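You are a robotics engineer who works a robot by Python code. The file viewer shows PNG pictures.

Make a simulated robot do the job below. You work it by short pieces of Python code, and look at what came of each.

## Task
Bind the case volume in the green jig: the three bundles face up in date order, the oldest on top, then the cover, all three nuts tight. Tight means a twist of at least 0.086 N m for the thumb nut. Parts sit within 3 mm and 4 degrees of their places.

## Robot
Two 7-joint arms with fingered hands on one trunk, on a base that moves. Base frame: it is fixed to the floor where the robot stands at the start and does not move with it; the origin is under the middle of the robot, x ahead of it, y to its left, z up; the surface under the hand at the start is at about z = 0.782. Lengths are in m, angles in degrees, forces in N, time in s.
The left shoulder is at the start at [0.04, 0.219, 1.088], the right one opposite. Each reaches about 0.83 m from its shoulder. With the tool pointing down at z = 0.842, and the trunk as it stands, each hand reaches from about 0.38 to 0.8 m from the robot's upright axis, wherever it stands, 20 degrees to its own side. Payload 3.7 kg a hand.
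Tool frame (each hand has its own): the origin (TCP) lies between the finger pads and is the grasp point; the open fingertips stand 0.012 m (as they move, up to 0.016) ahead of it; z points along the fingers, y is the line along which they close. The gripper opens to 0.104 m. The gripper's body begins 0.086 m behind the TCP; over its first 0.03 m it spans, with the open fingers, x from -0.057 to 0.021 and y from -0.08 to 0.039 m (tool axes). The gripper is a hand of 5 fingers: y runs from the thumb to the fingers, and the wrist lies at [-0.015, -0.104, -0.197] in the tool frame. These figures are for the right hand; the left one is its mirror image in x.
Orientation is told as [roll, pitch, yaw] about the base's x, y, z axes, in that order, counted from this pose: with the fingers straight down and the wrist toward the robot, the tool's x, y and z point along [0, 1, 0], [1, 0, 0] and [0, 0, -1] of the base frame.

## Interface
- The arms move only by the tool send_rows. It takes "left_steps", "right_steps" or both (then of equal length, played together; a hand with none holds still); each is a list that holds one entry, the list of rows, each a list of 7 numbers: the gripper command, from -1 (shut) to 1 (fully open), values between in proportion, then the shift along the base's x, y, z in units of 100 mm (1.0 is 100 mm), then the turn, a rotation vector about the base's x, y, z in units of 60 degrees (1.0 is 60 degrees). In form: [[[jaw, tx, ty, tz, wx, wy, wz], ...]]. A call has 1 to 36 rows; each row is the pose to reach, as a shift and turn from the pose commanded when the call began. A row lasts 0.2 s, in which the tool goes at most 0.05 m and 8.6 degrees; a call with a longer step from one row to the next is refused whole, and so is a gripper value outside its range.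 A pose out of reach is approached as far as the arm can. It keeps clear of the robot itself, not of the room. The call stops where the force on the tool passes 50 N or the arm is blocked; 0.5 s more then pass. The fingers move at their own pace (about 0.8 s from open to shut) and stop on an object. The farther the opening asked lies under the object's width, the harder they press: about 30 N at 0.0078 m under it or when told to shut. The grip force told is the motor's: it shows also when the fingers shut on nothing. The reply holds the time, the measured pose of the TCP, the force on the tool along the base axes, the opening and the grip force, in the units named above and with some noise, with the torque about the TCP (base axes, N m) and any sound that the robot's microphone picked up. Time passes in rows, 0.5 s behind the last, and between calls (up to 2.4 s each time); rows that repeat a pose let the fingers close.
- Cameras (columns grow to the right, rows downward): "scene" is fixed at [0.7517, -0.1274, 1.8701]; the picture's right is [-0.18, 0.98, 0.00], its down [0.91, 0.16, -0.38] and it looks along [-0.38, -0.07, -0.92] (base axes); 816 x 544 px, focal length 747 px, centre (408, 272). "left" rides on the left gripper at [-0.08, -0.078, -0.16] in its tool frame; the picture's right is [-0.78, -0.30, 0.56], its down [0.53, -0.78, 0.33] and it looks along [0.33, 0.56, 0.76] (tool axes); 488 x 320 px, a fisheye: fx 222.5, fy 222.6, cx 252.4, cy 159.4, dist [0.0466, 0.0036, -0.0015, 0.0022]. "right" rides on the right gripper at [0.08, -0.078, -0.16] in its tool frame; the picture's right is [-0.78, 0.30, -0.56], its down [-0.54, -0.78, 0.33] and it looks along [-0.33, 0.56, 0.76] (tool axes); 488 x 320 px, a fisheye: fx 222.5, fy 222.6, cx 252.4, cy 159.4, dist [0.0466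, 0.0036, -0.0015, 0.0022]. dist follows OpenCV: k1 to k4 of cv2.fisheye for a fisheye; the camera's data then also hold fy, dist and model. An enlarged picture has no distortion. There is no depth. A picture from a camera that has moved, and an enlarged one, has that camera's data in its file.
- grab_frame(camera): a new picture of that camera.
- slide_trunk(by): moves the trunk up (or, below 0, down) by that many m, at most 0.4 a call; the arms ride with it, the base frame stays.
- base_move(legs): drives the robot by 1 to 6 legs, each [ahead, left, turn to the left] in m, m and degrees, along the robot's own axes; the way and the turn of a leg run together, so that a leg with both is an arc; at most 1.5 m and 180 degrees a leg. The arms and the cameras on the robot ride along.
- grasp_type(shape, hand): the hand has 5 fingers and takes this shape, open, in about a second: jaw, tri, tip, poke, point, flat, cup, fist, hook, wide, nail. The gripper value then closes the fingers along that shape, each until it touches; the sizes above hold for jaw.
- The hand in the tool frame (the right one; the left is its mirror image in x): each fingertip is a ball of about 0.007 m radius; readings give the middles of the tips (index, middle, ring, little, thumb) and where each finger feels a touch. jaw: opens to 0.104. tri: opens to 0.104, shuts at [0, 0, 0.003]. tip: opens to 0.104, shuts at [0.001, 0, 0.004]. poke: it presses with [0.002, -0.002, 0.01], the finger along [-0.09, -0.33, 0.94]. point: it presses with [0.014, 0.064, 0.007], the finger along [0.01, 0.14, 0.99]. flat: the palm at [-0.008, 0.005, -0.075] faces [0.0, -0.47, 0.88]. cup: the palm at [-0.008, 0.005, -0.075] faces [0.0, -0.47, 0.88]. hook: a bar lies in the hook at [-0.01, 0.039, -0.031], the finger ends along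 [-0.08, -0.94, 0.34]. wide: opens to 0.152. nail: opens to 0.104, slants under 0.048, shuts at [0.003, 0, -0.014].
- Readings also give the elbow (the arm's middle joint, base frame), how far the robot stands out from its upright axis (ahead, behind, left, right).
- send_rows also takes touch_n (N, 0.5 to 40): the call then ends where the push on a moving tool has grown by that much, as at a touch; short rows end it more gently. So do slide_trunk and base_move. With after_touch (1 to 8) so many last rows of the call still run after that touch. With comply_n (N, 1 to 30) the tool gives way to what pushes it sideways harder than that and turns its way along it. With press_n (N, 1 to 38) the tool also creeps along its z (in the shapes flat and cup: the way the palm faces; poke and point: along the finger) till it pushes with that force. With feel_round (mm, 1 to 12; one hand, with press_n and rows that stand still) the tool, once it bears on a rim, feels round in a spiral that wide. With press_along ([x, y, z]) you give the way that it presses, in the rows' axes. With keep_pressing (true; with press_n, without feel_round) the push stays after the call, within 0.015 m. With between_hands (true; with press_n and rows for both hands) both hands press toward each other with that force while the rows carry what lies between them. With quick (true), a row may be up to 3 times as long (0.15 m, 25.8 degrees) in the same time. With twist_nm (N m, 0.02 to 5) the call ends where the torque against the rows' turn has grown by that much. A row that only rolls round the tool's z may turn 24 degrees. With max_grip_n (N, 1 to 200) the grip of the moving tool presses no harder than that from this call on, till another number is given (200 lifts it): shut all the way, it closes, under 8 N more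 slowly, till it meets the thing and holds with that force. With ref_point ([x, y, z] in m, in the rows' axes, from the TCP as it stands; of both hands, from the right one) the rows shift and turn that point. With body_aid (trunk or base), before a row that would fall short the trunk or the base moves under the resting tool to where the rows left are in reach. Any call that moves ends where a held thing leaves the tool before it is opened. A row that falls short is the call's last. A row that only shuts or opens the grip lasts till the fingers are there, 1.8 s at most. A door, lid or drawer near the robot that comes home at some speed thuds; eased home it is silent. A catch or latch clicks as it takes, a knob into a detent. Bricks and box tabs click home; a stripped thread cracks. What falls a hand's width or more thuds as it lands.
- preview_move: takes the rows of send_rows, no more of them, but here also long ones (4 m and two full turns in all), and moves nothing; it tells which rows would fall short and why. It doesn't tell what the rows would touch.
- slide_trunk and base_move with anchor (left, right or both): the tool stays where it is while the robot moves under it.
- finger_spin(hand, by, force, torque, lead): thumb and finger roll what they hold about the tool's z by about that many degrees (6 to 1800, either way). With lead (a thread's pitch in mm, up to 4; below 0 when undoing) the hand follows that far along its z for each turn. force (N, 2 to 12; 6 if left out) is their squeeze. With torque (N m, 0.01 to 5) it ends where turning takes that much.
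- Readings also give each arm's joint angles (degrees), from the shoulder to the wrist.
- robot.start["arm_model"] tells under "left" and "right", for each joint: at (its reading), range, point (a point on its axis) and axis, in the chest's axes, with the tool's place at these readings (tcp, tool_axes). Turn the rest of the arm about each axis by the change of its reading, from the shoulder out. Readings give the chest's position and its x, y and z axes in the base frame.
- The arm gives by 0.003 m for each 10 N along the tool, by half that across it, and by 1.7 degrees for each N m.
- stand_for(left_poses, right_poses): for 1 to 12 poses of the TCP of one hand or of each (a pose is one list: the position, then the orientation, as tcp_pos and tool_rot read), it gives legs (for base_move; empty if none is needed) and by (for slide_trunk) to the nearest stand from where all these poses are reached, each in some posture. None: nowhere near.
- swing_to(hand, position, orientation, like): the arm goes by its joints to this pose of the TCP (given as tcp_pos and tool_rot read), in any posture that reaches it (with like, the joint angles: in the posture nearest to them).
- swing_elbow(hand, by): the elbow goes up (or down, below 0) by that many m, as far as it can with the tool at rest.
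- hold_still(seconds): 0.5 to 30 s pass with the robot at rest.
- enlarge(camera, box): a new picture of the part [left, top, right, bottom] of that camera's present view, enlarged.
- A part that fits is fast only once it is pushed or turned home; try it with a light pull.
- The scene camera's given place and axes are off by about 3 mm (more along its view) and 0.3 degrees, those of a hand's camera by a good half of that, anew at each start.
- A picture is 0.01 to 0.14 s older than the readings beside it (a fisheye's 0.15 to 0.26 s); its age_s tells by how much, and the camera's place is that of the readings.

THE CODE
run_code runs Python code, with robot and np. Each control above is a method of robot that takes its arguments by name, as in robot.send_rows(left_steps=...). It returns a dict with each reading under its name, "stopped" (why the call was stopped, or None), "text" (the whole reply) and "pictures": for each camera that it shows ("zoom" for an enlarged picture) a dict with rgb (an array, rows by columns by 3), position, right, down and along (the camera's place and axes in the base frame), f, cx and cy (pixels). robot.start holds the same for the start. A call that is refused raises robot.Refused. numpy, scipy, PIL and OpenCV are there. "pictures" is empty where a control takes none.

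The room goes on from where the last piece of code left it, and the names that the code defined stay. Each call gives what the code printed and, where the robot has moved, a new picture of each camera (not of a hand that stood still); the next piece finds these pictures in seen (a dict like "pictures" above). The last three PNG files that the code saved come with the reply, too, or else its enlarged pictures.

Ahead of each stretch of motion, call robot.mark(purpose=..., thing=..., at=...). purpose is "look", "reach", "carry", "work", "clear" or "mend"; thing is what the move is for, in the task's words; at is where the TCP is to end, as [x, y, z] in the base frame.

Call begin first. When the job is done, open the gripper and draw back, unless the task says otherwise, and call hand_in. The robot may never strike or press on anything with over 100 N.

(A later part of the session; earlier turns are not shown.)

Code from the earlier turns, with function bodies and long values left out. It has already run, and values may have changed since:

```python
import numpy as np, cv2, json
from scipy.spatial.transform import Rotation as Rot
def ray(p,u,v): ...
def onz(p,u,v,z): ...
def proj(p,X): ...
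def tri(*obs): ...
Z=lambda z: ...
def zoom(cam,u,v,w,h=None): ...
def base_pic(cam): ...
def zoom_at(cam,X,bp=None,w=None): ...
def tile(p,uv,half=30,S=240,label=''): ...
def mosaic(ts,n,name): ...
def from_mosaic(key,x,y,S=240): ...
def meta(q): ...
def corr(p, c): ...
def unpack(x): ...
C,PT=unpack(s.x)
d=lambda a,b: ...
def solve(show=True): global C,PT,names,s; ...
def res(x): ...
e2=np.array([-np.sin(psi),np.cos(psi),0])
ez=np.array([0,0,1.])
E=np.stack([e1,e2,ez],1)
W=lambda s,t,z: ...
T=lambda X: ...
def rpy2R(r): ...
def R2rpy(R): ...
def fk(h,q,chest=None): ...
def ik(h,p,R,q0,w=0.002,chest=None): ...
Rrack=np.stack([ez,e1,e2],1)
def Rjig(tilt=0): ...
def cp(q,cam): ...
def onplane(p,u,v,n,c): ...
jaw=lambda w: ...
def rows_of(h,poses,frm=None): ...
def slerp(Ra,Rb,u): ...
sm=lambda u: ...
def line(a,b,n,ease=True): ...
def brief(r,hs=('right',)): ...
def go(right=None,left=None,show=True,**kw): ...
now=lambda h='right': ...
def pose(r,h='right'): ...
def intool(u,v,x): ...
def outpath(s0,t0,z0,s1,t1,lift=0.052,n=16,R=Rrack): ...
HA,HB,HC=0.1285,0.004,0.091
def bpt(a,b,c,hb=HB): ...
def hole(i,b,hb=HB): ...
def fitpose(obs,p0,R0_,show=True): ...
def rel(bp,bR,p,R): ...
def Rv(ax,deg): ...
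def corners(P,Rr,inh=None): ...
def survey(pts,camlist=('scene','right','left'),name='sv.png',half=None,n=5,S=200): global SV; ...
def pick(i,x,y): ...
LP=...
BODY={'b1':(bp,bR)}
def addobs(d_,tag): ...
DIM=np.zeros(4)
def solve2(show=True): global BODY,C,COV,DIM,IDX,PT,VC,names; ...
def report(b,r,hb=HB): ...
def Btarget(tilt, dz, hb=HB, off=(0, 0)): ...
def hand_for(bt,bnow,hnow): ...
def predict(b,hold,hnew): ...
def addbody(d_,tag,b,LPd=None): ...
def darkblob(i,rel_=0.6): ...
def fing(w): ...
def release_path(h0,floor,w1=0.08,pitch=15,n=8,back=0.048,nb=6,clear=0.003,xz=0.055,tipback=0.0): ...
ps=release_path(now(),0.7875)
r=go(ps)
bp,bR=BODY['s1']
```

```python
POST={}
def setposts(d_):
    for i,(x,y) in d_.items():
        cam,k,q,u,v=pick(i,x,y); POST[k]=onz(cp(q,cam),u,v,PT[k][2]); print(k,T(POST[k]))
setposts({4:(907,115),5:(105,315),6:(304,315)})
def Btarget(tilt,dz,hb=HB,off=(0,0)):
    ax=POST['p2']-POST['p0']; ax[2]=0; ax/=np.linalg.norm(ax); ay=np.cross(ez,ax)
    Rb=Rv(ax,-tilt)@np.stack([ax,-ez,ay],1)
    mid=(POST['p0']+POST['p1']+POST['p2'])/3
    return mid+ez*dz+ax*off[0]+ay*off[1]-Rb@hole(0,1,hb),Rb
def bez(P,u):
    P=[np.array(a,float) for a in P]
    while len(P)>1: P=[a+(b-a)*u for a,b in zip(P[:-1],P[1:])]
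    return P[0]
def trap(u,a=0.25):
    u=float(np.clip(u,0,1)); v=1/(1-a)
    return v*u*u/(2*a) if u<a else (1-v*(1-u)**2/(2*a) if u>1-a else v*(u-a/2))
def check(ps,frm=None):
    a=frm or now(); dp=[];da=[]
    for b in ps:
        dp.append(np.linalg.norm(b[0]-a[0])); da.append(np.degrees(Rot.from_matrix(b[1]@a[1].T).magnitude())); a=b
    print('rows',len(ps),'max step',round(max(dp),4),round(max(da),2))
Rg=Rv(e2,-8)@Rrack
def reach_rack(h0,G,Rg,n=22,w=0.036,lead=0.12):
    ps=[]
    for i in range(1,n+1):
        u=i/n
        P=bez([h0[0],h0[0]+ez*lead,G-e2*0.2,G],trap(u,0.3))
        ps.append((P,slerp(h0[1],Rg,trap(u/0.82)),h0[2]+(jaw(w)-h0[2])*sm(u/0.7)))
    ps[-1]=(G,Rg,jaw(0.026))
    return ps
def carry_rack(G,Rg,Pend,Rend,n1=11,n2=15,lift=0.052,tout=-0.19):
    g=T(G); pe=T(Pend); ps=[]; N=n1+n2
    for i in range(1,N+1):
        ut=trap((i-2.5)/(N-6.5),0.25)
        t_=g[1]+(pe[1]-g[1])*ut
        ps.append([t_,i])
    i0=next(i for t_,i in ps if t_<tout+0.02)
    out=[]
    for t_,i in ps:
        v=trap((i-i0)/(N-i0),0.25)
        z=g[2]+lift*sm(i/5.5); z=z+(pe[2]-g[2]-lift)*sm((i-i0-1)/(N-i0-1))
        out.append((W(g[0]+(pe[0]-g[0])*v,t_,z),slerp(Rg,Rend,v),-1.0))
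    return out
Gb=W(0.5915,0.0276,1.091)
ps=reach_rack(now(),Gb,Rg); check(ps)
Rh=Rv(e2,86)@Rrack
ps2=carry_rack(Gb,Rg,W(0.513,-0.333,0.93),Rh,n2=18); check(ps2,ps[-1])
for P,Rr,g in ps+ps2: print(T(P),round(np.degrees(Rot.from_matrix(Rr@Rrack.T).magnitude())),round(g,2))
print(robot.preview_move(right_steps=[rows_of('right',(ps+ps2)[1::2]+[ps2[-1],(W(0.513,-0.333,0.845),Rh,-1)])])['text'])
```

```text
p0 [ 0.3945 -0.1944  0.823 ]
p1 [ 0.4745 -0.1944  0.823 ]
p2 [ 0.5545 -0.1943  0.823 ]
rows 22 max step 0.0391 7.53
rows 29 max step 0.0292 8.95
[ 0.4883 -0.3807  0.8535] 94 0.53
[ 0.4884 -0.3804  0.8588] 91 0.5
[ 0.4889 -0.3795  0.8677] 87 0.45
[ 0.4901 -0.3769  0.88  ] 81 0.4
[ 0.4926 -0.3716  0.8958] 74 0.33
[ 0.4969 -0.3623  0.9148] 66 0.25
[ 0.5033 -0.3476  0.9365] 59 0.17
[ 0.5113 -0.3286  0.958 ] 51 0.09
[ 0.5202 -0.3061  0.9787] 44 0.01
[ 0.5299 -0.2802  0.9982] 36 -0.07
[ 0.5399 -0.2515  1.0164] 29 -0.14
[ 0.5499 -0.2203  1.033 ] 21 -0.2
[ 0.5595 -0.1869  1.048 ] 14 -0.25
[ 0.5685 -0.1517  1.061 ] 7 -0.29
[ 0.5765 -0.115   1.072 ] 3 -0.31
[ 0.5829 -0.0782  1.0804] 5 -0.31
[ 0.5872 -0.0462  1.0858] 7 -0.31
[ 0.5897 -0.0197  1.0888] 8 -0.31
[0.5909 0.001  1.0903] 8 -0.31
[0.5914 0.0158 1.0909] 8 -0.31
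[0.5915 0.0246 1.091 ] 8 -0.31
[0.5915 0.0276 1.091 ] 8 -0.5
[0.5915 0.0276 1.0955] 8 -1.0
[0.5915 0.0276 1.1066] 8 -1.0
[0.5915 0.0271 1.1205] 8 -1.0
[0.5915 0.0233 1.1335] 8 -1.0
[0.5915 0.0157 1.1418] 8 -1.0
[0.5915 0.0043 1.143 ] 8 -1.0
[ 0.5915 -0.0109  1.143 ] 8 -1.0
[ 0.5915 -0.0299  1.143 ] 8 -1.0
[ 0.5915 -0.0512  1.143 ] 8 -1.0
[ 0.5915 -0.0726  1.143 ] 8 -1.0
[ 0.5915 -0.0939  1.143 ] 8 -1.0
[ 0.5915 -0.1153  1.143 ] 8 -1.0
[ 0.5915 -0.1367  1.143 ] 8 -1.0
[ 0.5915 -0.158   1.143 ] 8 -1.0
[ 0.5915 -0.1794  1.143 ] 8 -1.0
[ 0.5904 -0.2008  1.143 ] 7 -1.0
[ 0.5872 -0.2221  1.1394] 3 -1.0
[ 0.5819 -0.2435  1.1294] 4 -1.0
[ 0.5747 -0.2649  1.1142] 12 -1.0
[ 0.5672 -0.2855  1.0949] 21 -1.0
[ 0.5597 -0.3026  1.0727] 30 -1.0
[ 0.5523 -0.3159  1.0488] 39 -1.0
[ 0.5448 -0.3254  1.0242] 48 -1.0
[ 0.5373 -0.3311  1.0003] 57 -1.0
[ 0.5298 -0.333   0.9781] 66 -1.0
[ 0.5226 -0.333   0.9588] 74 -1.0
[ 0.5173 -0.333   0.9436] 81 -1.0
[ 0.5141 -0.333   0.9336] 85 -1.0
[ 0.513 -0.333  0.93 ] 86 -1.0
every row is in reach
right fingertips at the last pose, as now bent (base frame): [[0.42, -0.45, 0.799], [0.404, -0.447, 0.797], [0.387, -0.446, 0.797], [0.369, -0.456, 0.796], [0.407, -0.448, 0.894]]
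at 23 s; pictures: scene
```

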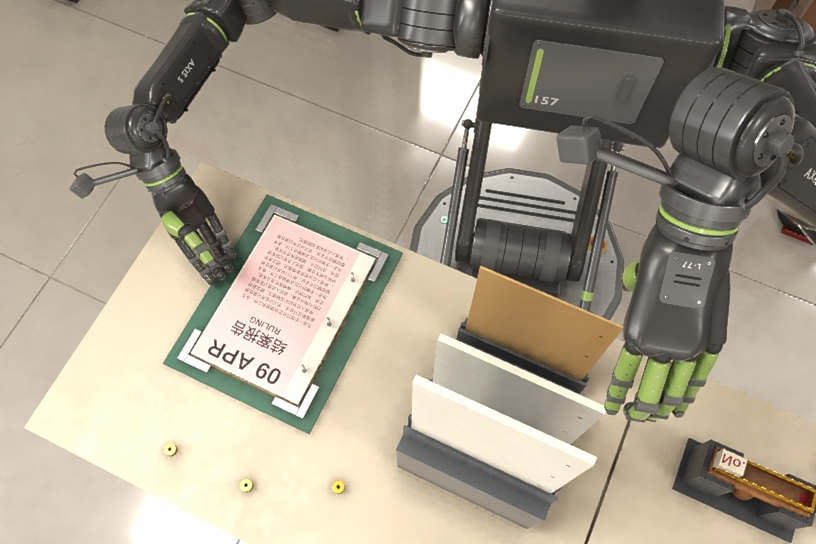

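```python
robot.mark(purpose='reach',thing='17 MAR bundle',at=[float(a) for a in Gb])
r=go(ps+[(Gb,Rg,-1.0)]*3)
print(r['right_fingertips'])
```

```text
t 30.7 stopped: None
right tcp(s,t,z) [0.5897 0.0293 1.0931] rot [90.1, -8.1, -14.8] F(s,t,z) [0.9 0.4 0.3] M [-0.018 -0.088 -0.06 ] open 0.0002 grip 30.1
   q [41.3, 41.6, -25.2, 107.5, -115.7, 27.5, -100.3] elbow [0.2134, -0.4244, 0.9165]
   > left_mean force: [0.08, -0.03, -0.15]
   > right_mean force: [0.4, -0.04, 0.12]
   > right_touch: [[0.006, 0.0047, 0.0033], [-0.0103, 0.002, 0.0033], [-0.0256, -0.0004, -0.0004], -, [-0.0004, -0.0034, 0.0028]]
   > right joints allow a turn about the tool's z of: [360.0, -10.0]
[[0.0048, 0.0091, 0.0047], [-0.0108, 0.0066, 0.0044], [-0.0268, 0.0038, 0.0005], [-0.0431, 0.0037, -0.0112], [0.0007, -0.0083, 0.0027]]
at 31 s; pictures: scene, right
```

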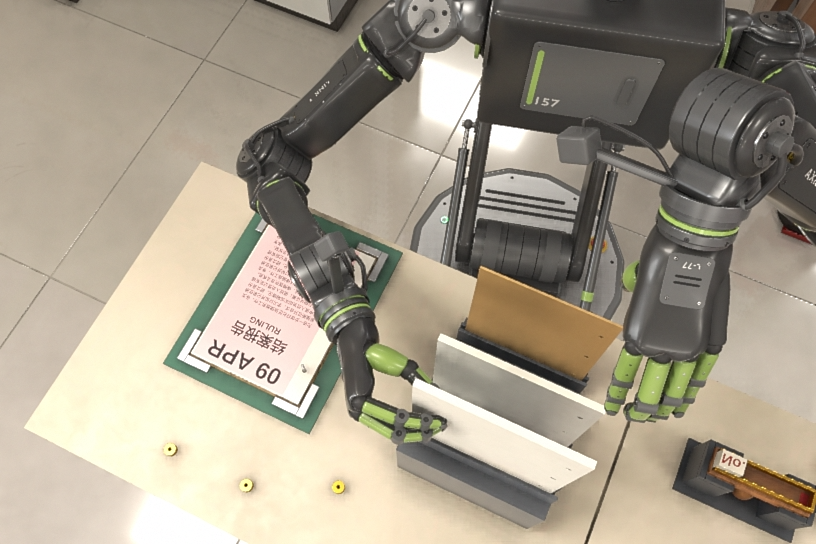

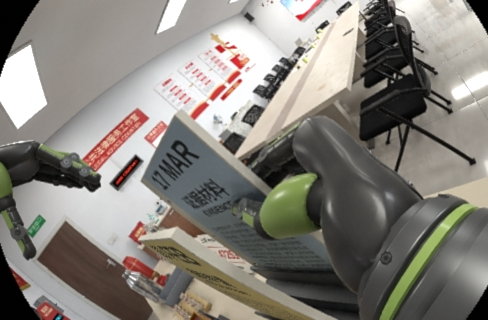

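```python
ps2=carry_rack(Gb,Rg,W(0.513,-0.333,0.925),Rh,n2=20); check(ps2)
robot.mark(purpose='carry',thing='17 MAR bundle',at=[float(a) for a in W(0.513,-0.333,0.845)])
r=go(ps2+[ps2[-1]]*2)
```

```text
rows 31 max step 0.0278 8.36
t 37.7 stopped: None
right tcp(s,t,z) [ 0.5122 -0.3327  0.9246] rot [90.8, 86.1, -14.1] F(s,t,z) [-0.1  0.2 -3.8] M [-0.139 -0.099 -0.04 ] open 0.0008 grip 29.7
   q [2.6, 80.0, 0.7, 73.2, -47.5, 89.3, -94.2] elbow [0.0607, -0.5323, 1.0324]
   > left_mean force: [0.26, -0.08, 0.28]
   > right_mean force: [0.14, 0.12, -2.99]
   > right_touch: [[0.0066, 0.0041, 0.0035], [-0.0103, 0.0031, 0.0039], [-0.0267, 0.0012, 0.0008], -, [-0.0014, -0.0051, 0.0019]]
   > right joints allow a turn about the tool's z of: [30.0, -90.0]
at 38 s; pictures: scene, right
```

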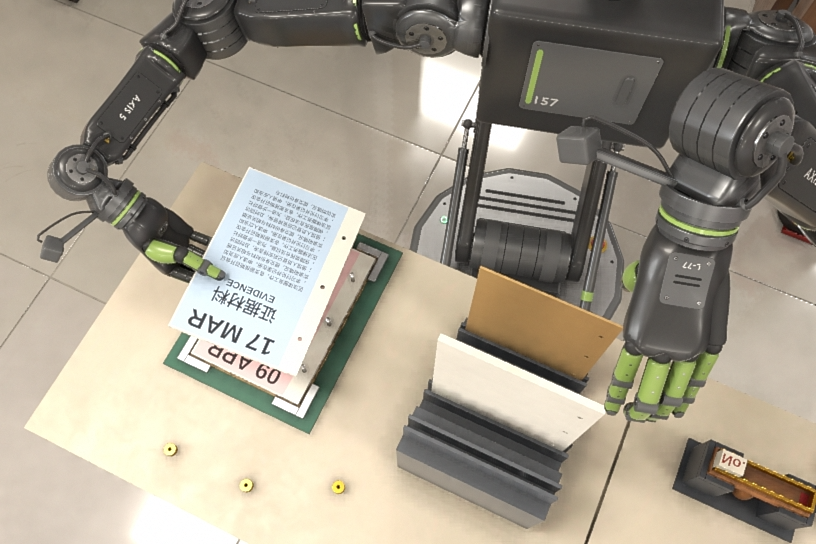

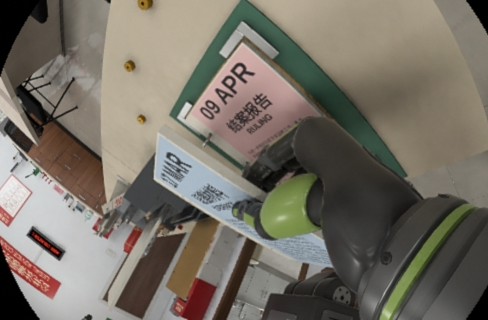

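```python
def rough(b,sc_pts,rc_pts,r,hb=HB):
    global LP
    LP={'h-':hole(-1,-1,hb),'h0':hole(0,-1,hb),'h+':hole(1,-1,hb),'TS':bpt(1,-1,1,hb),'BS':bpt(-1,-1,1,hb),'TF':bpt(1,-1,-1,hb),'BF':bpt(-1,-1,-1,hb)}
    sc=cp(seen['scene'],'scene'); rc=cp(seen['right'],'right'); p,R=pose(r)
    obs=[(sc,*uv,LP[k]) for k,uv in sc_pts.items()]+[(rc,*uv,LP[k]) for k,uv in rc_pts.items()]
    BODY[b]=fitpose(obs,p+R@np.array([-0.04,0,0.06]),R); rel(*BODY[b],p,R)
def survey_body(b,half=0.011):
    bp,bR=BODY[b]
    survey([(k,bp+bR@L) for k,L in LP.items()]+[(k,PT[k]) for k in('n0','n1','n2')],half=half,n=6,S=200)
rough('c1',{'BF':(249,167),'BS':(365,213),'TS':(295,376),'TF':(169,325),'h-':(343,238),'h0':(322,287),'h+':(300,339)},{'TF':(158,134),'TS':(154,181)},r)
survey_body('c1')
```

```text
res mm [0.4 1.  1.7 1.5 0.8 0.6 0.9 1.2 1.1]
centre in tool [-0.0459  0.0054  0.056 ] turn in tool deg [-9.0013 -5.8659  3.0121] tcp in bundle [ 0.0398  0.0015 -0.0607]
at 38 s; pictures: sv.png
```

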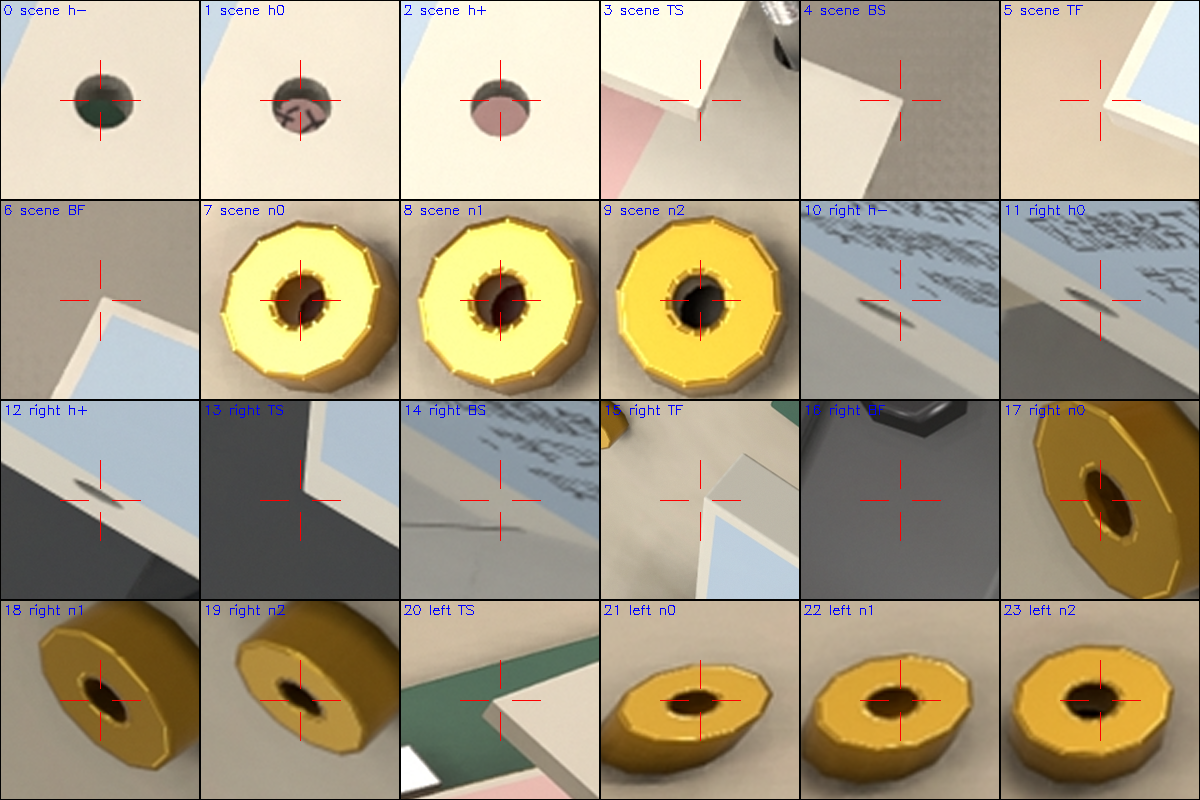

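```python
def addnuts(tag):
    d_={}
    for i in range(len(SV)):
        if SV[i][0]!='scene' and SV[i][1] in('n0','n1','n2'):
            c=darkblob(i,0.5)
            if c is not None and np.hypot(c[0]-100,c[1]-100)<35: d_[i]=c
    print('nuts',{i:np.round(c).tolist() for i,c in d_.items()}); addobs(d_,tag)
def report(b,r,hb=HB):
    bp,bR=BODY[b]; p,R=pose(r); rel(bp,bR,p,R)
    for i,pn in zip((-1,0,1),('p0','p1','p2')):
        L=hole(i,1,hb)+[0,0,DIM[0]*1e-3]; print('hole underside',i,T(bp+bR@L),' minus post top mm',(T(bp+bR@L)-T(POST[pn]))*1000)
    a_,c_=T(bR[:,0]),T(bR[:,2]); print('yaw',np.degrees(np.arctan2(a_[1],a_[0])),'top end up',np.degrees(np.arcsin(a_[2])),'spine down',-np.degrees(np.arcsin(c_[2])))
addbody({0:(103,101),1:(302,105),2:(500,108),3:(699,109),4:(903,101),5:(1103,105),6:(103,296),10:(885,313),11:(1091,303),12:(98,493),13:(303,490),15:(705,498),20:(493,703)},'3','c1')
addnuts('3'); solve2(); report('c1',r)
def lows(P,Rr,w=0.0):
    return [(np.round(T(P+Rr@c)-[0,0,rad],3)).tolist() for c,rad in fing(w)[1][1:3]+fing(w)[1][6:8]+fing(w)[1][9:]]
for tilt,dz in((11,0.006),(11,-0.007),(12,-0.008),(13,-0.008)):
    P,Rr=hand_for(Btarget(tilt,dz),BODY['c1'],pose(r)); print(tilt,dz,T(P),lows(P,Rr))
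```

```text
nuts {17: [110.0, 102.0], 18: [105.0, 99.0], 19: [100.0, 97.0], 21: [93.0, 103.0], 22: [92.0, 102.0], 23: [92.0, 100.0]}
cost 32.7 dims [-0.0592 -0.2055 -0.1722]
scene [ 0.5431 -1.8291 -2.4277] [ 0.3762  0.0292 -0.1039]
right [0.6592 1.6051 1.0955] [0.0024 0.0666 0.1245]
left [0.0887 1.4298 0.2364] [-0.0337 -0.1615  0.0364]
right0 [-0.0452 -0.1683  0.6532] [0.0203 0.0066 0.0343]
right1 [-0.2839  0.4155  0.1544] [-0.0512  0.0253 -0.0183]
right2 [ 0.8161 -0.0528 -0.5899] [ 0.0123 -0.0683  0.1193]
right3 [-0.2894 -0.0102 -0.0811] [ 0.0179  0.0552 -0.0895]
p0 [ 0.393  -0.1959  0.8232]
p1 [ 0.473  -0.1958  0.8232]
p2 [ 0.553  -0.1956  0.8232]
n0 [ 0.737  -0.3159  0.7903]
n1 [ 0.734  -0.1922  0.7904]
n2 [ 0.6809 -0.0737  0.7903]
bbFL [ 0.6043 -0.1781  0.7878]
yelR [ 0.5233 -0.0027  1.1347]
bluR [ 0.5854 -0.0027  1.1797]
covR [ 0.3961 -0.0029  1.0445]
worst [('scene0', 'bbFL', np.int64(8), np.float64(0.47)), ('right2', 'n2', np.int64(52), np.float64(0.46)), ('right1', 'bbFL', np.int64(42), np.float64(0.46)), ('right2', 'b2', np.int64(86), np.float64(0.44)), ('right0', 'bbFL', np.int64(23), np.float64(0.4))]
centre in tool [-0.0458  0.0044  0.0563] turn in tool deg [-9.2613 -5.7221  3.7274] tcp in bundle [ 0.0398  0.0023 -0.0608]
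hole underside -1 [ 0.3803 -0.2097  0.9012]  minus post top mm [-14.1497 -15.3054  78.2189]
hole underside 0 [ 0.46   -0.2023  0.9008]  minus post top mm [-14.5354  -7.935   77.8383]
hole underside 1 [ 0.5396 -0.195   0.9004]  minus post top mm [-14.8633  -0.6549  77.4508]
yaw 5.29357319472191 top end up -0.27948232042910753 spine down 9.38825978506916
11 0.006 [ 0.5144 -0.3283  0.8567] [[0.503, -0.361, 0.811], [0.505, -0.332, 0.825], [0.485, -0.363, 0.811], [0.486, -0.335, 0.825], [0.498, -0.408, 0.814]]
11 -0.007 [ 0.5144 -0.3283  0.8437] [[0.503, -0.361, 0.798], [0.505, -0.332, 0.812], [0.485, -0.363, 0.798], [0.486, -0.335, 0.812], [0.498, -0.408, 0.801]]
12 -0.008 [ 0.5144 -0.3278  0.8451] [[0.503, -0.361, 0.8], [0.505, -0.332, 0.814], [0.485, -0.363, 0.8], [0.486, -0.334, 0.813], [0.498, -0.408, 0.804]]
13 -0.008 [ 0.5144 -0.3272  0.8474] [[0.503, -0.362, 0.802], [0.505, -0.332, 0.816], [0.485, -0.363, 0.803], [0.486, -0.334, 0.816], [0.498, -0.408, 0.808]]
at 38 s; pictures: none, as the robot has not moved
```

```python
POFF={'p0':W(0.0011,0.0013,0),'p1':W(0.0011,0.0011,0),'p2':W(0.0011,0.0010,0)}
def upd(): 
    for k in POFF: POST[k]=PT[k]+POFF[k]
upd()
def setposts(d_):
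    for i,(x,y) in d_.items():
        cam,k,q,u,v=pick(i,x,y); POFF[k]=onz(cp(q,cam),u,v,PT[k][2])-PT[k]; print(k,T(POFF[k])*1000)
    upd()
P,Rr=hand_for(Btarget(11,0.007),BODY['c1'],now())
ps=line(now(),(P,Rr,-1.0),8)
r=go(ps+[ps[-1]]*2)
BODY['c2']=Btarget(11,0.007); survey_body('c2')
```

```text
t 39.8 stopped: None
right tcp(s,t,z) [ 0.5132 -0.3283  0.8592] rot [71.6, 85.2, -38.6] F(s,t,z) [-0.4 -0.8 -3. ] M [-0.164 -0.085  0.   ] open 0.0008 grip 29.6
   q [-10.7, 77.4, 5.0, 76.4, -48.4, 77.4, -97.1] elbow [0.047, -0.5294, 1.0195]
   > left_mean force: [0.18, 0.25, -0.18]
   > right_mean force: [-0.23, -0.05, -2.92]
   > right_touch: [[0.0057, 0.004, 0.0042], [-0.0107, 0.003, 0.0042], [-0.0256, 0.0015, 0.0011], -, [-0.0003, -0.0048, 0.0021]]
   > right joints allow a turn about the tool's z of: [40.0, -80.0]
at 40 s; pictures: scene, right, sv.png
```

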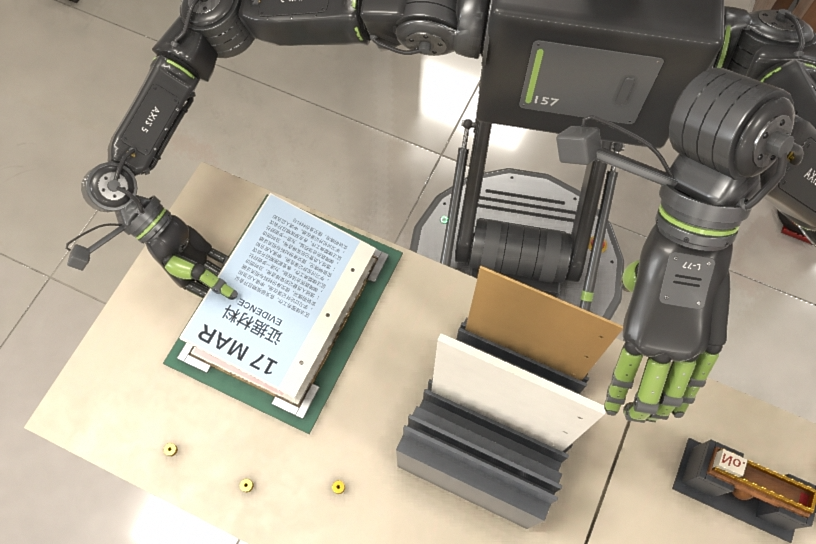

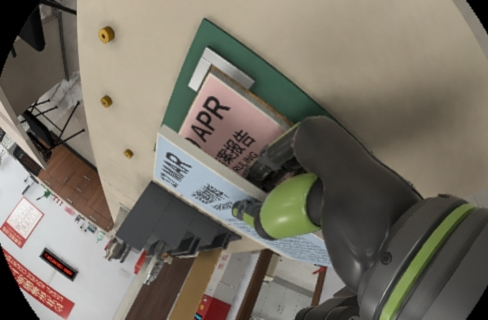

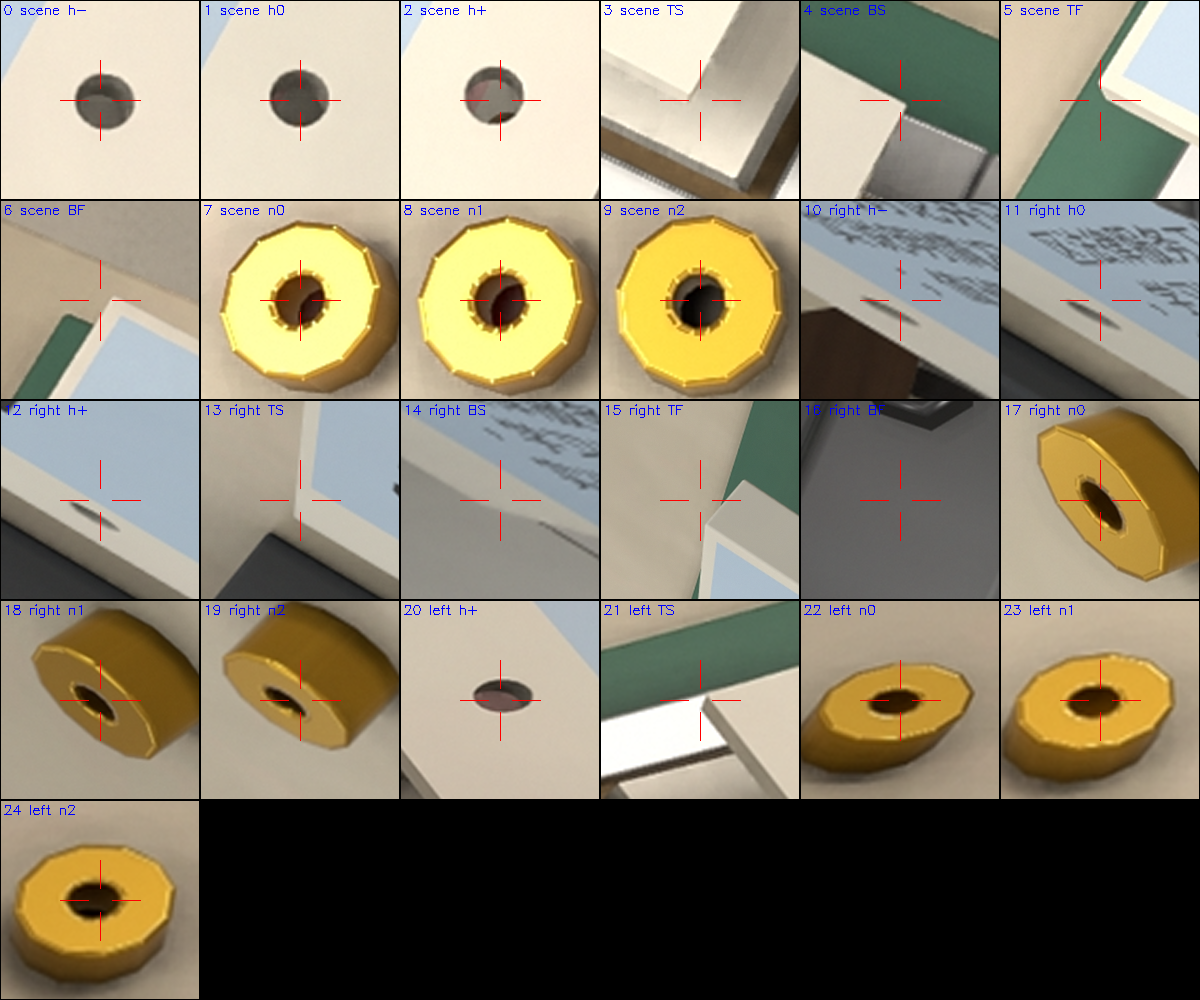

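```python
addbody({0:(104,101),1:(299,98),2:(494,96),3:(688,96),4:(907,105),5:(1099,82),6:(112,296),10:(890,313),11:(1093,315),12:(95,516),13:(294,514),15:(706,524),20:(503,695),21:(707,695)},'4','c2')
addnuts('4'); solve2(); upd(); report('c2',r)
```

```text
nuts {17: [102.0, 105.0], 18: [94.0, 101.0], 19: [84.0, 100.0], 22: [94.0, 102.0], 23: [94.0, 101.0], 24: [93.0, 100.0]}
cost 53.3 dims [-0.074  -0.2127 -0.1735]
scene [ 0.3907 -1.7513 -2.5194] [ 0.4048  0.0346 -0.0588]
right [0.6751 1.6697 0.7011] [-0.0155  0.1029  0.1251]
left [ 0.0572  1.4476 -0.0391] [ 0.0038 -0.1254  0.0738]
right1 [-0.1083  0.5959  0.1034] [-0.0309 -0.0052 -0.0053]
right2 [ 1.0489  0.1542 -0.6607] [ 0.0234 -0.1116  0.1386]
right3 [0.0206 0.3206 0.0127] [ 0.0275  0.0078 -0.0634]
right4 [-0.7282 -0.951   0.0021] [-0.0345  0.1836 -0.0774]
p0 [ 0.3926 -0.1961  0.8236]
p1 [ 0.4726 -0.196   0.8236]
p2 [ 0.5526 -0.1959  0.8236]
n0 [ 0.7365 -0.3163  0.7908]
n1 [ 0.7336 -0.1926  0.7908]
n2 [ 0.6807 -0.0742  0.7908]
bbFL [ 0.6039 -0.1785  0.7882]
yelR [ 0.5232 -0.0029  1.1349]
bluR [ 0.5853 -0.003   1.1799]
covR [ 0.396  -0.003   1.0448]
worst [('right4', 'n2', np.int64(64), np.float64(0.84)), ('right2', 'n2', np.int64(52), np.float64(0.6)), ('scene0', 'bbFL', np.int64(8), np.float64(0.46)), ('right2', 'b2', np.int64(92), np.float64(0.45)), ('right1', 'bbFL', np.int64(42), np.float64(0.43))]
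centre in tool [-0.046   0.0041  0.0558] turn in tool deg [-9.4244 -5.3398  3.7212] tcp in bundle [ 0.0405  0.0027 -0.06  ]
hole underside -1 [ 0.3938 -0.1943  0.831 ]  minus post top mm [0.107  0.5399 7.3963]
hole underside 0 [ 0.4738 -0.1949  0.8314]  minus post top mm [0.1015 0.0292 7.7867]
hole underside 1 [ 0.5538 -0.1955  0.8318]  minus post top mm [ 0.1129 -0.5931  8.1714]
yaw -0.44563437721044197 top end up 0.2683614705102347 spine down 11.158852844677865
at 40 s; pictures: none, as the robot has not moved
```

```python
h0=now(); b0=BODY['c2']
seq=[(11.2,0.005),(11.2,0.0025),(11.2,0.0),(11.3,-0.003),(11.5,-0.006),(11.7,-0.0085)]
ps=[(*hand_for(Btarget(tl,dz),b0,h0),-1.0) for tl,dz in seq]
print(T(ps[-1][0]),lows(*ps[-1][:2]))
r=go(ps+[ps[-1]]*2,touch_n=4)
BODY['c3']=Btarget(11.7,-0.0085); bp,bR=BODY['c3']
survey([(k,bp+bR@LP[k]) for k in('h-','h0','h+')],n=4)
print(E.T@now()[1])
```

```text
[ 0.5157 -0.3285  0.8432] [[0.504, -0.362, 0.797], [0.506, -0.333, 0.812], [0.486, -0.363, 0.798], [0.488, -0.335, 0.812], [0.5, -0.409, 0.801]]
t 41.6 stopped: None
right tcp(s,t,z) [ 0.5155 -0.3284  0.8446] rot [66.0, 85.2, -43.3] F(s,t,z) [-0.5 -1.7 -2.1] M [-0.103 -0.079  0.01 ] open 0.0005 grip 29.8
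   q [-5.2, 75.7, -0.3, 74.5, -50.5, 78.2, -98.0] elbow [0.054, -0.5269, 1.0092]
   > left_mean force: [0.18, -0.41, -0.23]
   > right_mean force: [-0.71, -1.61, -2.02]
   > right_touch: [[0.0065, 0.0043, 0.0035], [-0.0107, 0.0036, 0.0044], [-0.0269, 0.0011, 0.0009], -, [0.0, -0.005, 0.0024]]
   > right joints allow a turn about the tool's z of: [40.0, -80.0]
[[ 0.9939  0.0699  0.0851]
 [-0.0822 -0.0434  0.9957]
 [ 0.0733 -0.9966 -0.0374]]
at 42 s; pictures: scene, right, sv.png
```

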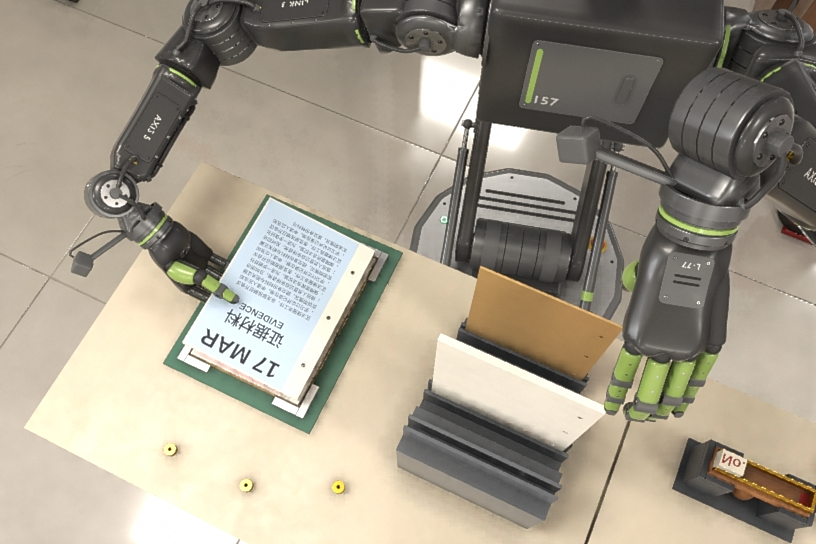

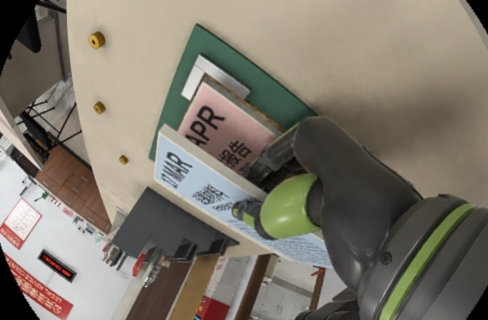

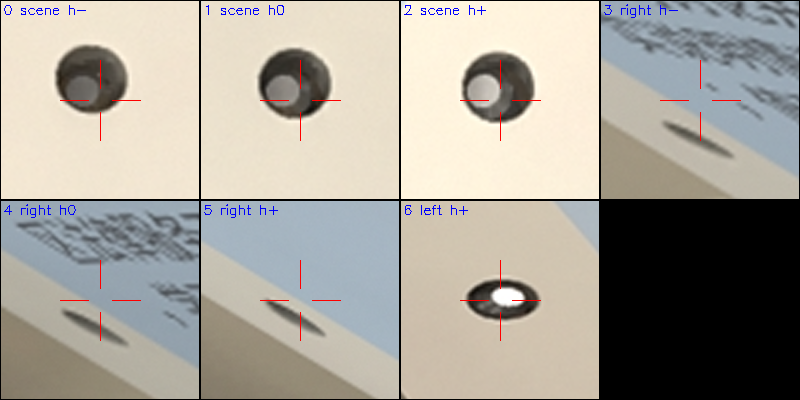

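```python
h0=now(); h0=(h0[0]-e2*0.001,h0[1],h0[2])
ps=release_path(h0,0.796,xz=0.015,back=0.054,tipback=0.002,pitch=14)
print([T(q[0]).round(4).tolist() for q in ps])
robot.mark(purpose='clear',thing='17 MAR bundle',at=[float(a) for a in ps[-1][0]])
r=go(ps[:8])
V=zoom('scene',285,315,300,260)
```

```text
[[0.5155, -0.3293, 0.8463], [0.5153, -0.3289, 0.8487], [0.5152, -0.328, 0.8505], [0.5154, -0.3266, 0.8514], [0.5157, -0.3248, 0.8519], [0.5161, -0.3227, 0.8525], [0.5165, -0.3205, 0.8555], [0.5168, -0.3188, 0.8589], [0.5168, -0.3228, 0.8589], [0.5168, -0.3328, 0.8589], [0.5168, -0.3458, 0.8589], [0.5168, -0.3588, 0.8589], [0.5168, -0.3688, 0.8589], [0.5168, -0.3728, 0.8589]]
t 43.8 stopped: None
right tcp(s,t,z) [ 0.5167 -0.318   0.8597] rot [3.3, 74.1, -107.3] F(s,t,z) [-0.4 -1.  -1.1] M [ 0.035 -0.053  0.02 ] open 0.079 grip 0.0
   q [-5.2, 85.8, -3.0, 84.6, -56.4, 73.3, -83.7] elbow [0.0563, -0.5329, 1.0646]
   > right_touch: [-, -, -, [-0.0448, 0.0382, -0.0369], -]
   > right joints allow a turn about the tool's z of: [50.0, 0.0]
at 44 s; pictures: scene, right, 285_zoom.png
```

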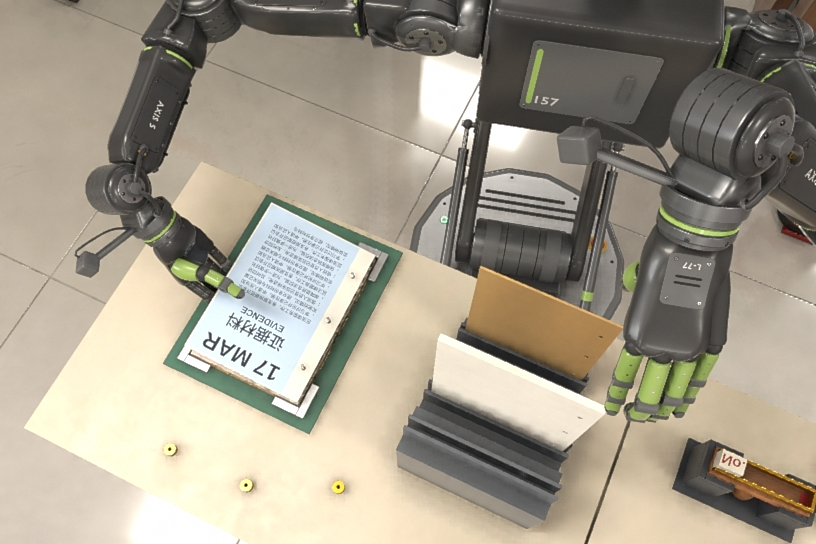

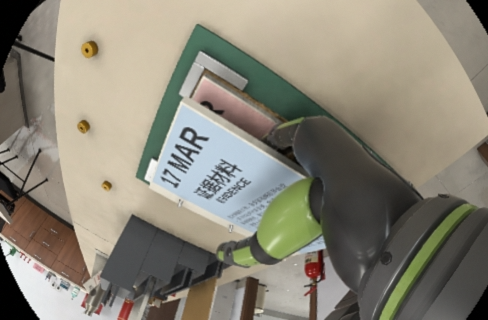

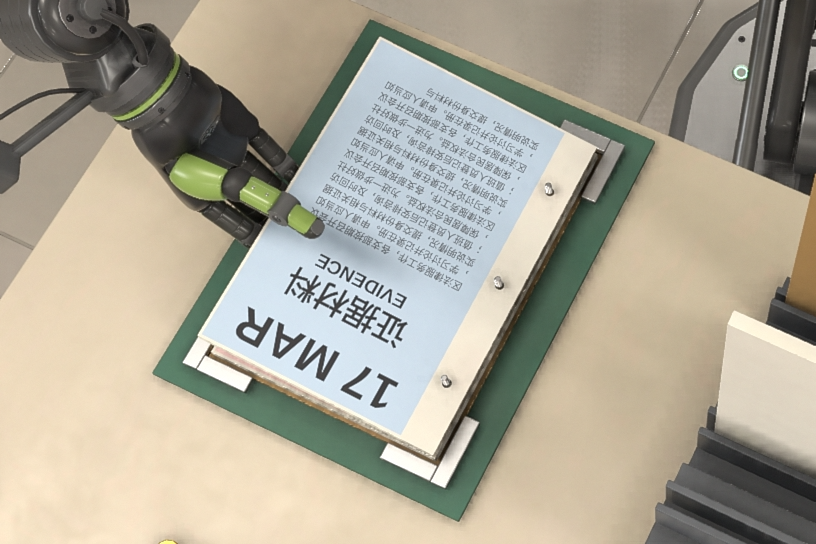

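```python
r=go(line(now(),ps[-1],7))
BODY['s2']=Btarget(0,PT['bbFL'][2]+0.008-PT['p1'][2]); bp,bR=BODY['s2']
survey([(k,bp+bR@LP[k]) for k in('TS','BS','TF','BF')]+[(k,POST[k]) for k in('p0','p1','p2')],camlist=('scene','right'),n=7,S=180)
```

```text
t 45.6 stopped: None
right tcp(s,t,z) [ 0.5152 -0.3722  0.8606] rot [3.1, 74.1, -107.4] F(s,t,z) [-0.  -0.6  0.4] M [-0.002 -0.032 -0.04 ] open 0.0787 grip 0.0
   q [-7.0, 84.2, 1.2, 74.3, -56.6, 80.9, -91.3] elbow [0.0556, -0.5368, 1.0529]
   > right joints allow a turn about the tool's z of: [0.0, 0.0]
at 46 s; pictures: scene, right, sv.png
```

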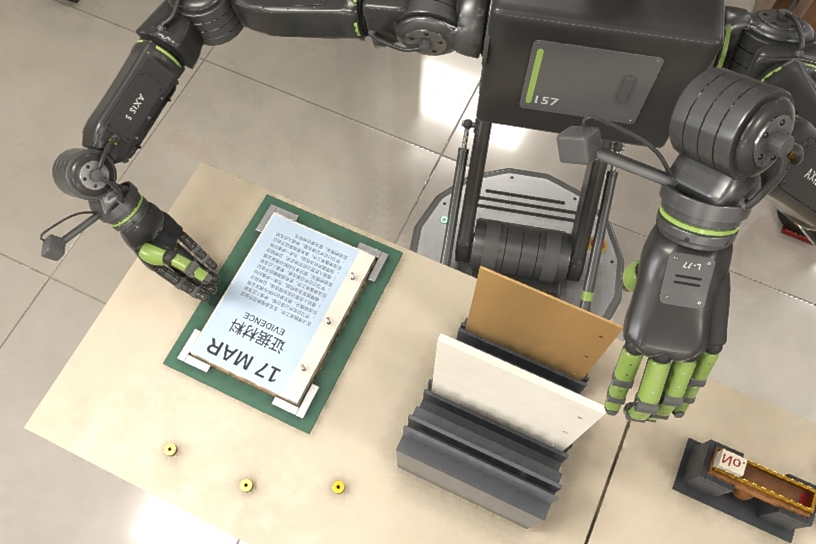

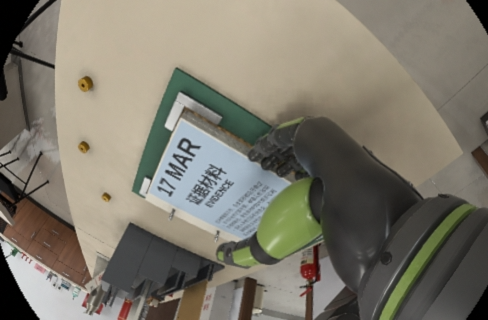

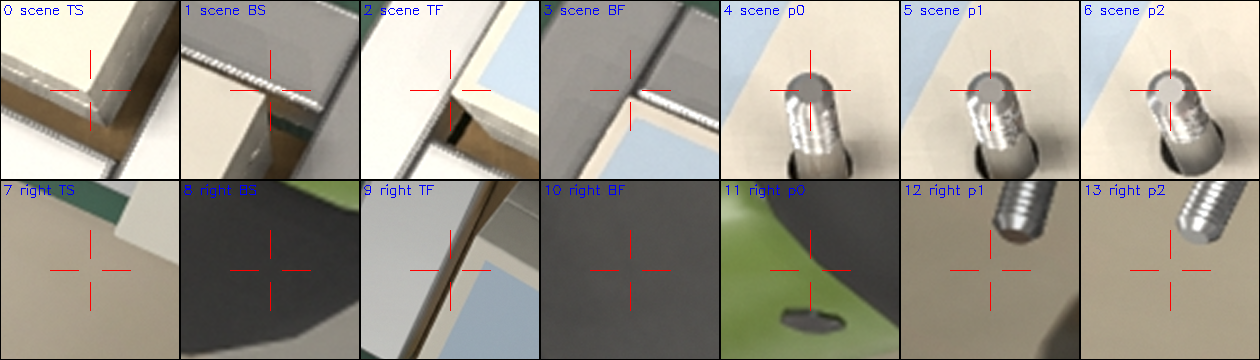

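```python
Gy=W(0.529,0.0185,1.0064+0.044)
ps=reach_rack(now(),Gy,Rg,n=21); check(ps)
Rh2=Rv(ez,-12)@Rv(e2,87)@Rrack
ps2=carry_rack(Gy,Rg,W(0.519,-0.338,0.925),Rh2,n2=20,tout=-0.2); check(ps2,ps[-1])
print(robot.preview_move(right_steps=[rows_of('right',ps)])['text'])
print(robot.preview_move(right_steps=[rows_of('right',(ps+ps2)[1::2]+[ps2[-1],(W(0.519,-0.338,0.845),Rh2,-1)])])['text'])
for th in (0,15,30):
    Rb=Rv([0,1,0],-th)@Rv([0,0,1],5); inh=[Rb@np.array([-0.044,0,0.069]),Rb]
    print(th,[ (round(float(c[:,2].min()),3),round(float(c[:,1].max()),3)) for c in [corners(P,Rr,inh) for P,Rr,g in ps2[12::2]]])
```

```text
rows 21 max step 0.0383 7.67
rows 31 max step 0.0241 8.5
every row is in reach
right fingertips at the last pose, as now bent (base frame): [[0.56, -0.124, 1.064], [0.562, -0.125, 1.047], [0.565, -0.129, 1.03], [0.563, -0.145, 1.015], [0.47, -0.101, 1.045]]
every row is in reach
right fingertips at the last pose, as now bent (base frame): [[0.424, -0.459, 0.799], [0.408, -0.451, 0.798], [0.392, -0.447, 0.796], [0.371, -0.454, 0.796], [0.413, -0.455, 0.894]]
0 [(0.93, 0.034), (0.93, -0.005), (0.93, -0.043), (0.921, -0.079), (0.907, -0.112), (0.898, -0.137), (0.897, -0.15), (0.908, -0.15), (0.923, -0.147), (0.918, -0.146)]
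15 [(0.895, 0.05), (0.895, 0.012), (0.895, -0.027), (0.887, -0.067), (0.878, -0.108), (0.875, -0.142), (0.881, -0.163), (0.899, -0.172), (0.92, -0.173), (0.916, -0.174)]
30 [(0.874, 0.055), (0.874, 0.016), (0.874, -0.023), (0.865, -0.062), (0.855, -0.101), (0.854, -0.133), (0.865, -0.153), (0.89, -0.159), (0.916, -0.16), (0.913, -0.16)]
at 46 s; pictures: scene
```

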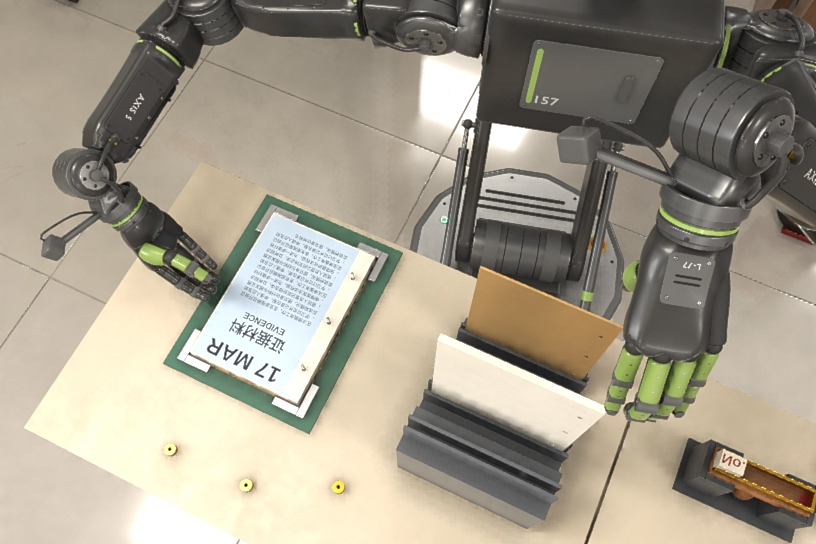

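```python
robot.mark(purpose='reach',thing='03 FEB bundle',at=[float(a) for a in Gy])
r=go(ps+[(Gy,Rg,-1.0)]*3)
print(r['right_fingertips'])
```

```text
t 52.0 stopped: None
right tcp(s,t,z) [0.5247 0.0182 1.0514] rot [89.7, -8.1, -14.7] F(s,t,z) [ 0.5 -0.5  0.5] M [-0.021 -0.078 -0.04 ] open 0.0002 grip 29.8
   q [21.6, 33.3, -9.6, 121.4, -121.1, 35.7, -105.5] elbow [0.1569, -0.3882, 0.8478]
   > left_mean force: [-0.11, 0.38, -0.21]
   > right_mean force: [0.34, -0.76, 0.1]
   > right_touch: [[0.0075, 0.0036, 0.004], [-0.0129, 0.0021, 0.0033], [-0.0275, -0.0002, 0.0001], -, [0.0016, -0.0048, 0.0032]]
   > right joints allow a turn about the tool's z of: [360.0, -20.0]
[[0.0071, 0.0077, 0.0048], [-0.0121, 0.0066, 0.0045], [-0.0286, 0.0036, -0.0007], [-0.0421, 0.0029, -0.0121], [0.0004, -0.0091, 0.0031]]
at 52 s; pictures: scene, right
```

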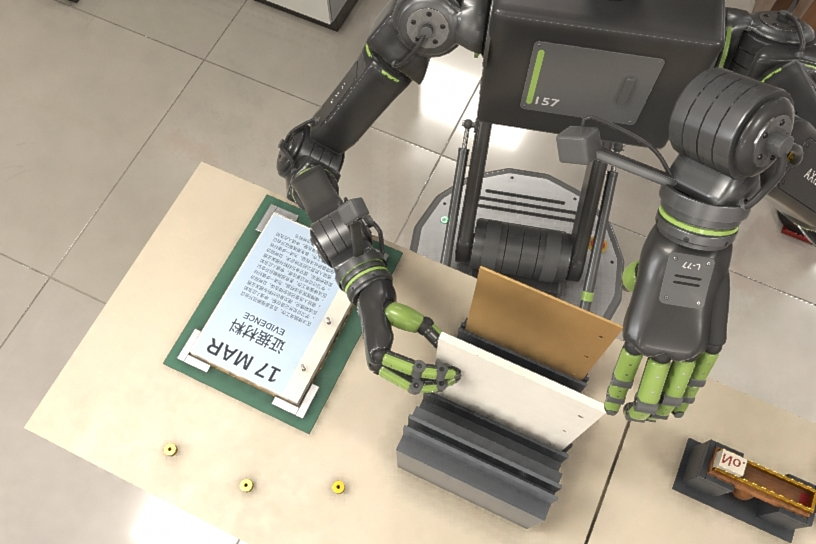

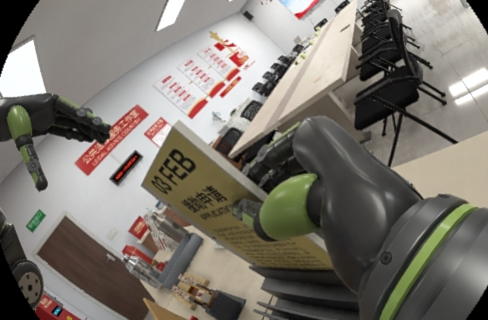

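```python
robot.mark(purpose='carry',thing='03 FEB bundle',at=[float(a) for a in W(0.519,-0.338,0.847)])
r=go(ps2+[ps2[-1]]*2)
```

```text
t 58.6 stopped: None
right tcp(s,t,z) [ 0.5163 -0.3371  0.9249] rot [84.3, 87.1, -32.3] F(s,t,z) [ 0.8 -0.2 -2.9] M [-0.231 -0.103  0.   ] open 0.0002 grip 30.5
   q [-14.8, 71.0, 27.8, 82.3, -59.0, 85.6, -79.1] elbow [0.0313, -0.523, 0.9933]
   > left_mean force: [-0.19, 0.1, 0.32]
   > right_mean force: [0.35, 0.03, -2.44]
   > right_touch: [[0.0052, 0.0024, 0.0038], [-0.0097, 0.0018, 0.0044], [-0.0276, 0.0009, 0.001], -, [-0.0011, -0.0065, 0.0017]]
   > right joints allow a turn about the tool's z of: [50.0, -100.0]
at 59 s; pictures: scene, right
```

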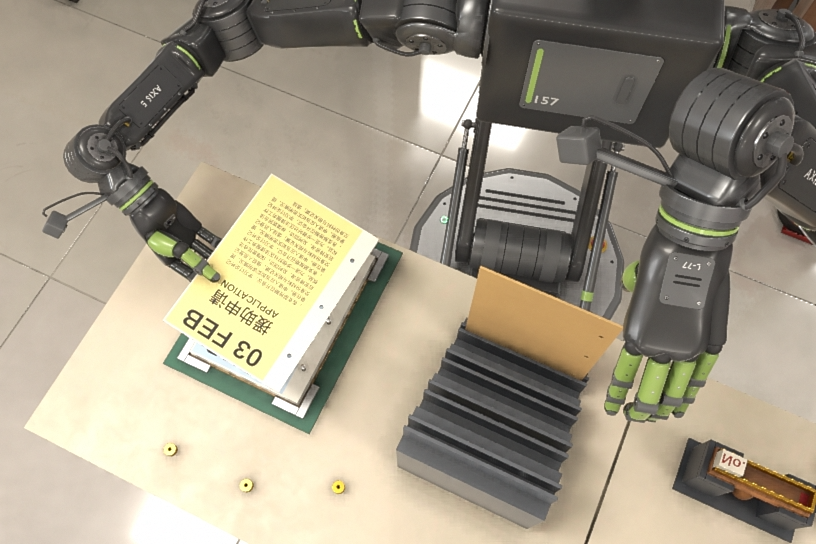

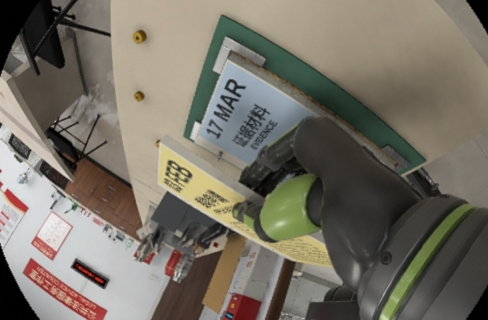

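```python
rough('d1',{'BF':(272,174),'BS':(378,237),'TS':(279,393),'TF':(164,321),'h-':(352,261),'h0':(321,307),'h+':(289,355)},{'TF':(160,141),'TS':(157,183)},r)
survey_body('d1')
```

```text
res mm [1.5 2.7 0.8 1.5 1.  0.9 1.1 1.4 1.2]
centre in tool [-0.0518  0.0059  0.0634] turn in tool deg [-8.9607 -7.0652  3.5887] tcp in bundle [ 0.0434  0.0015 -0.0697]
at 59 s; pictures: sv.png
```

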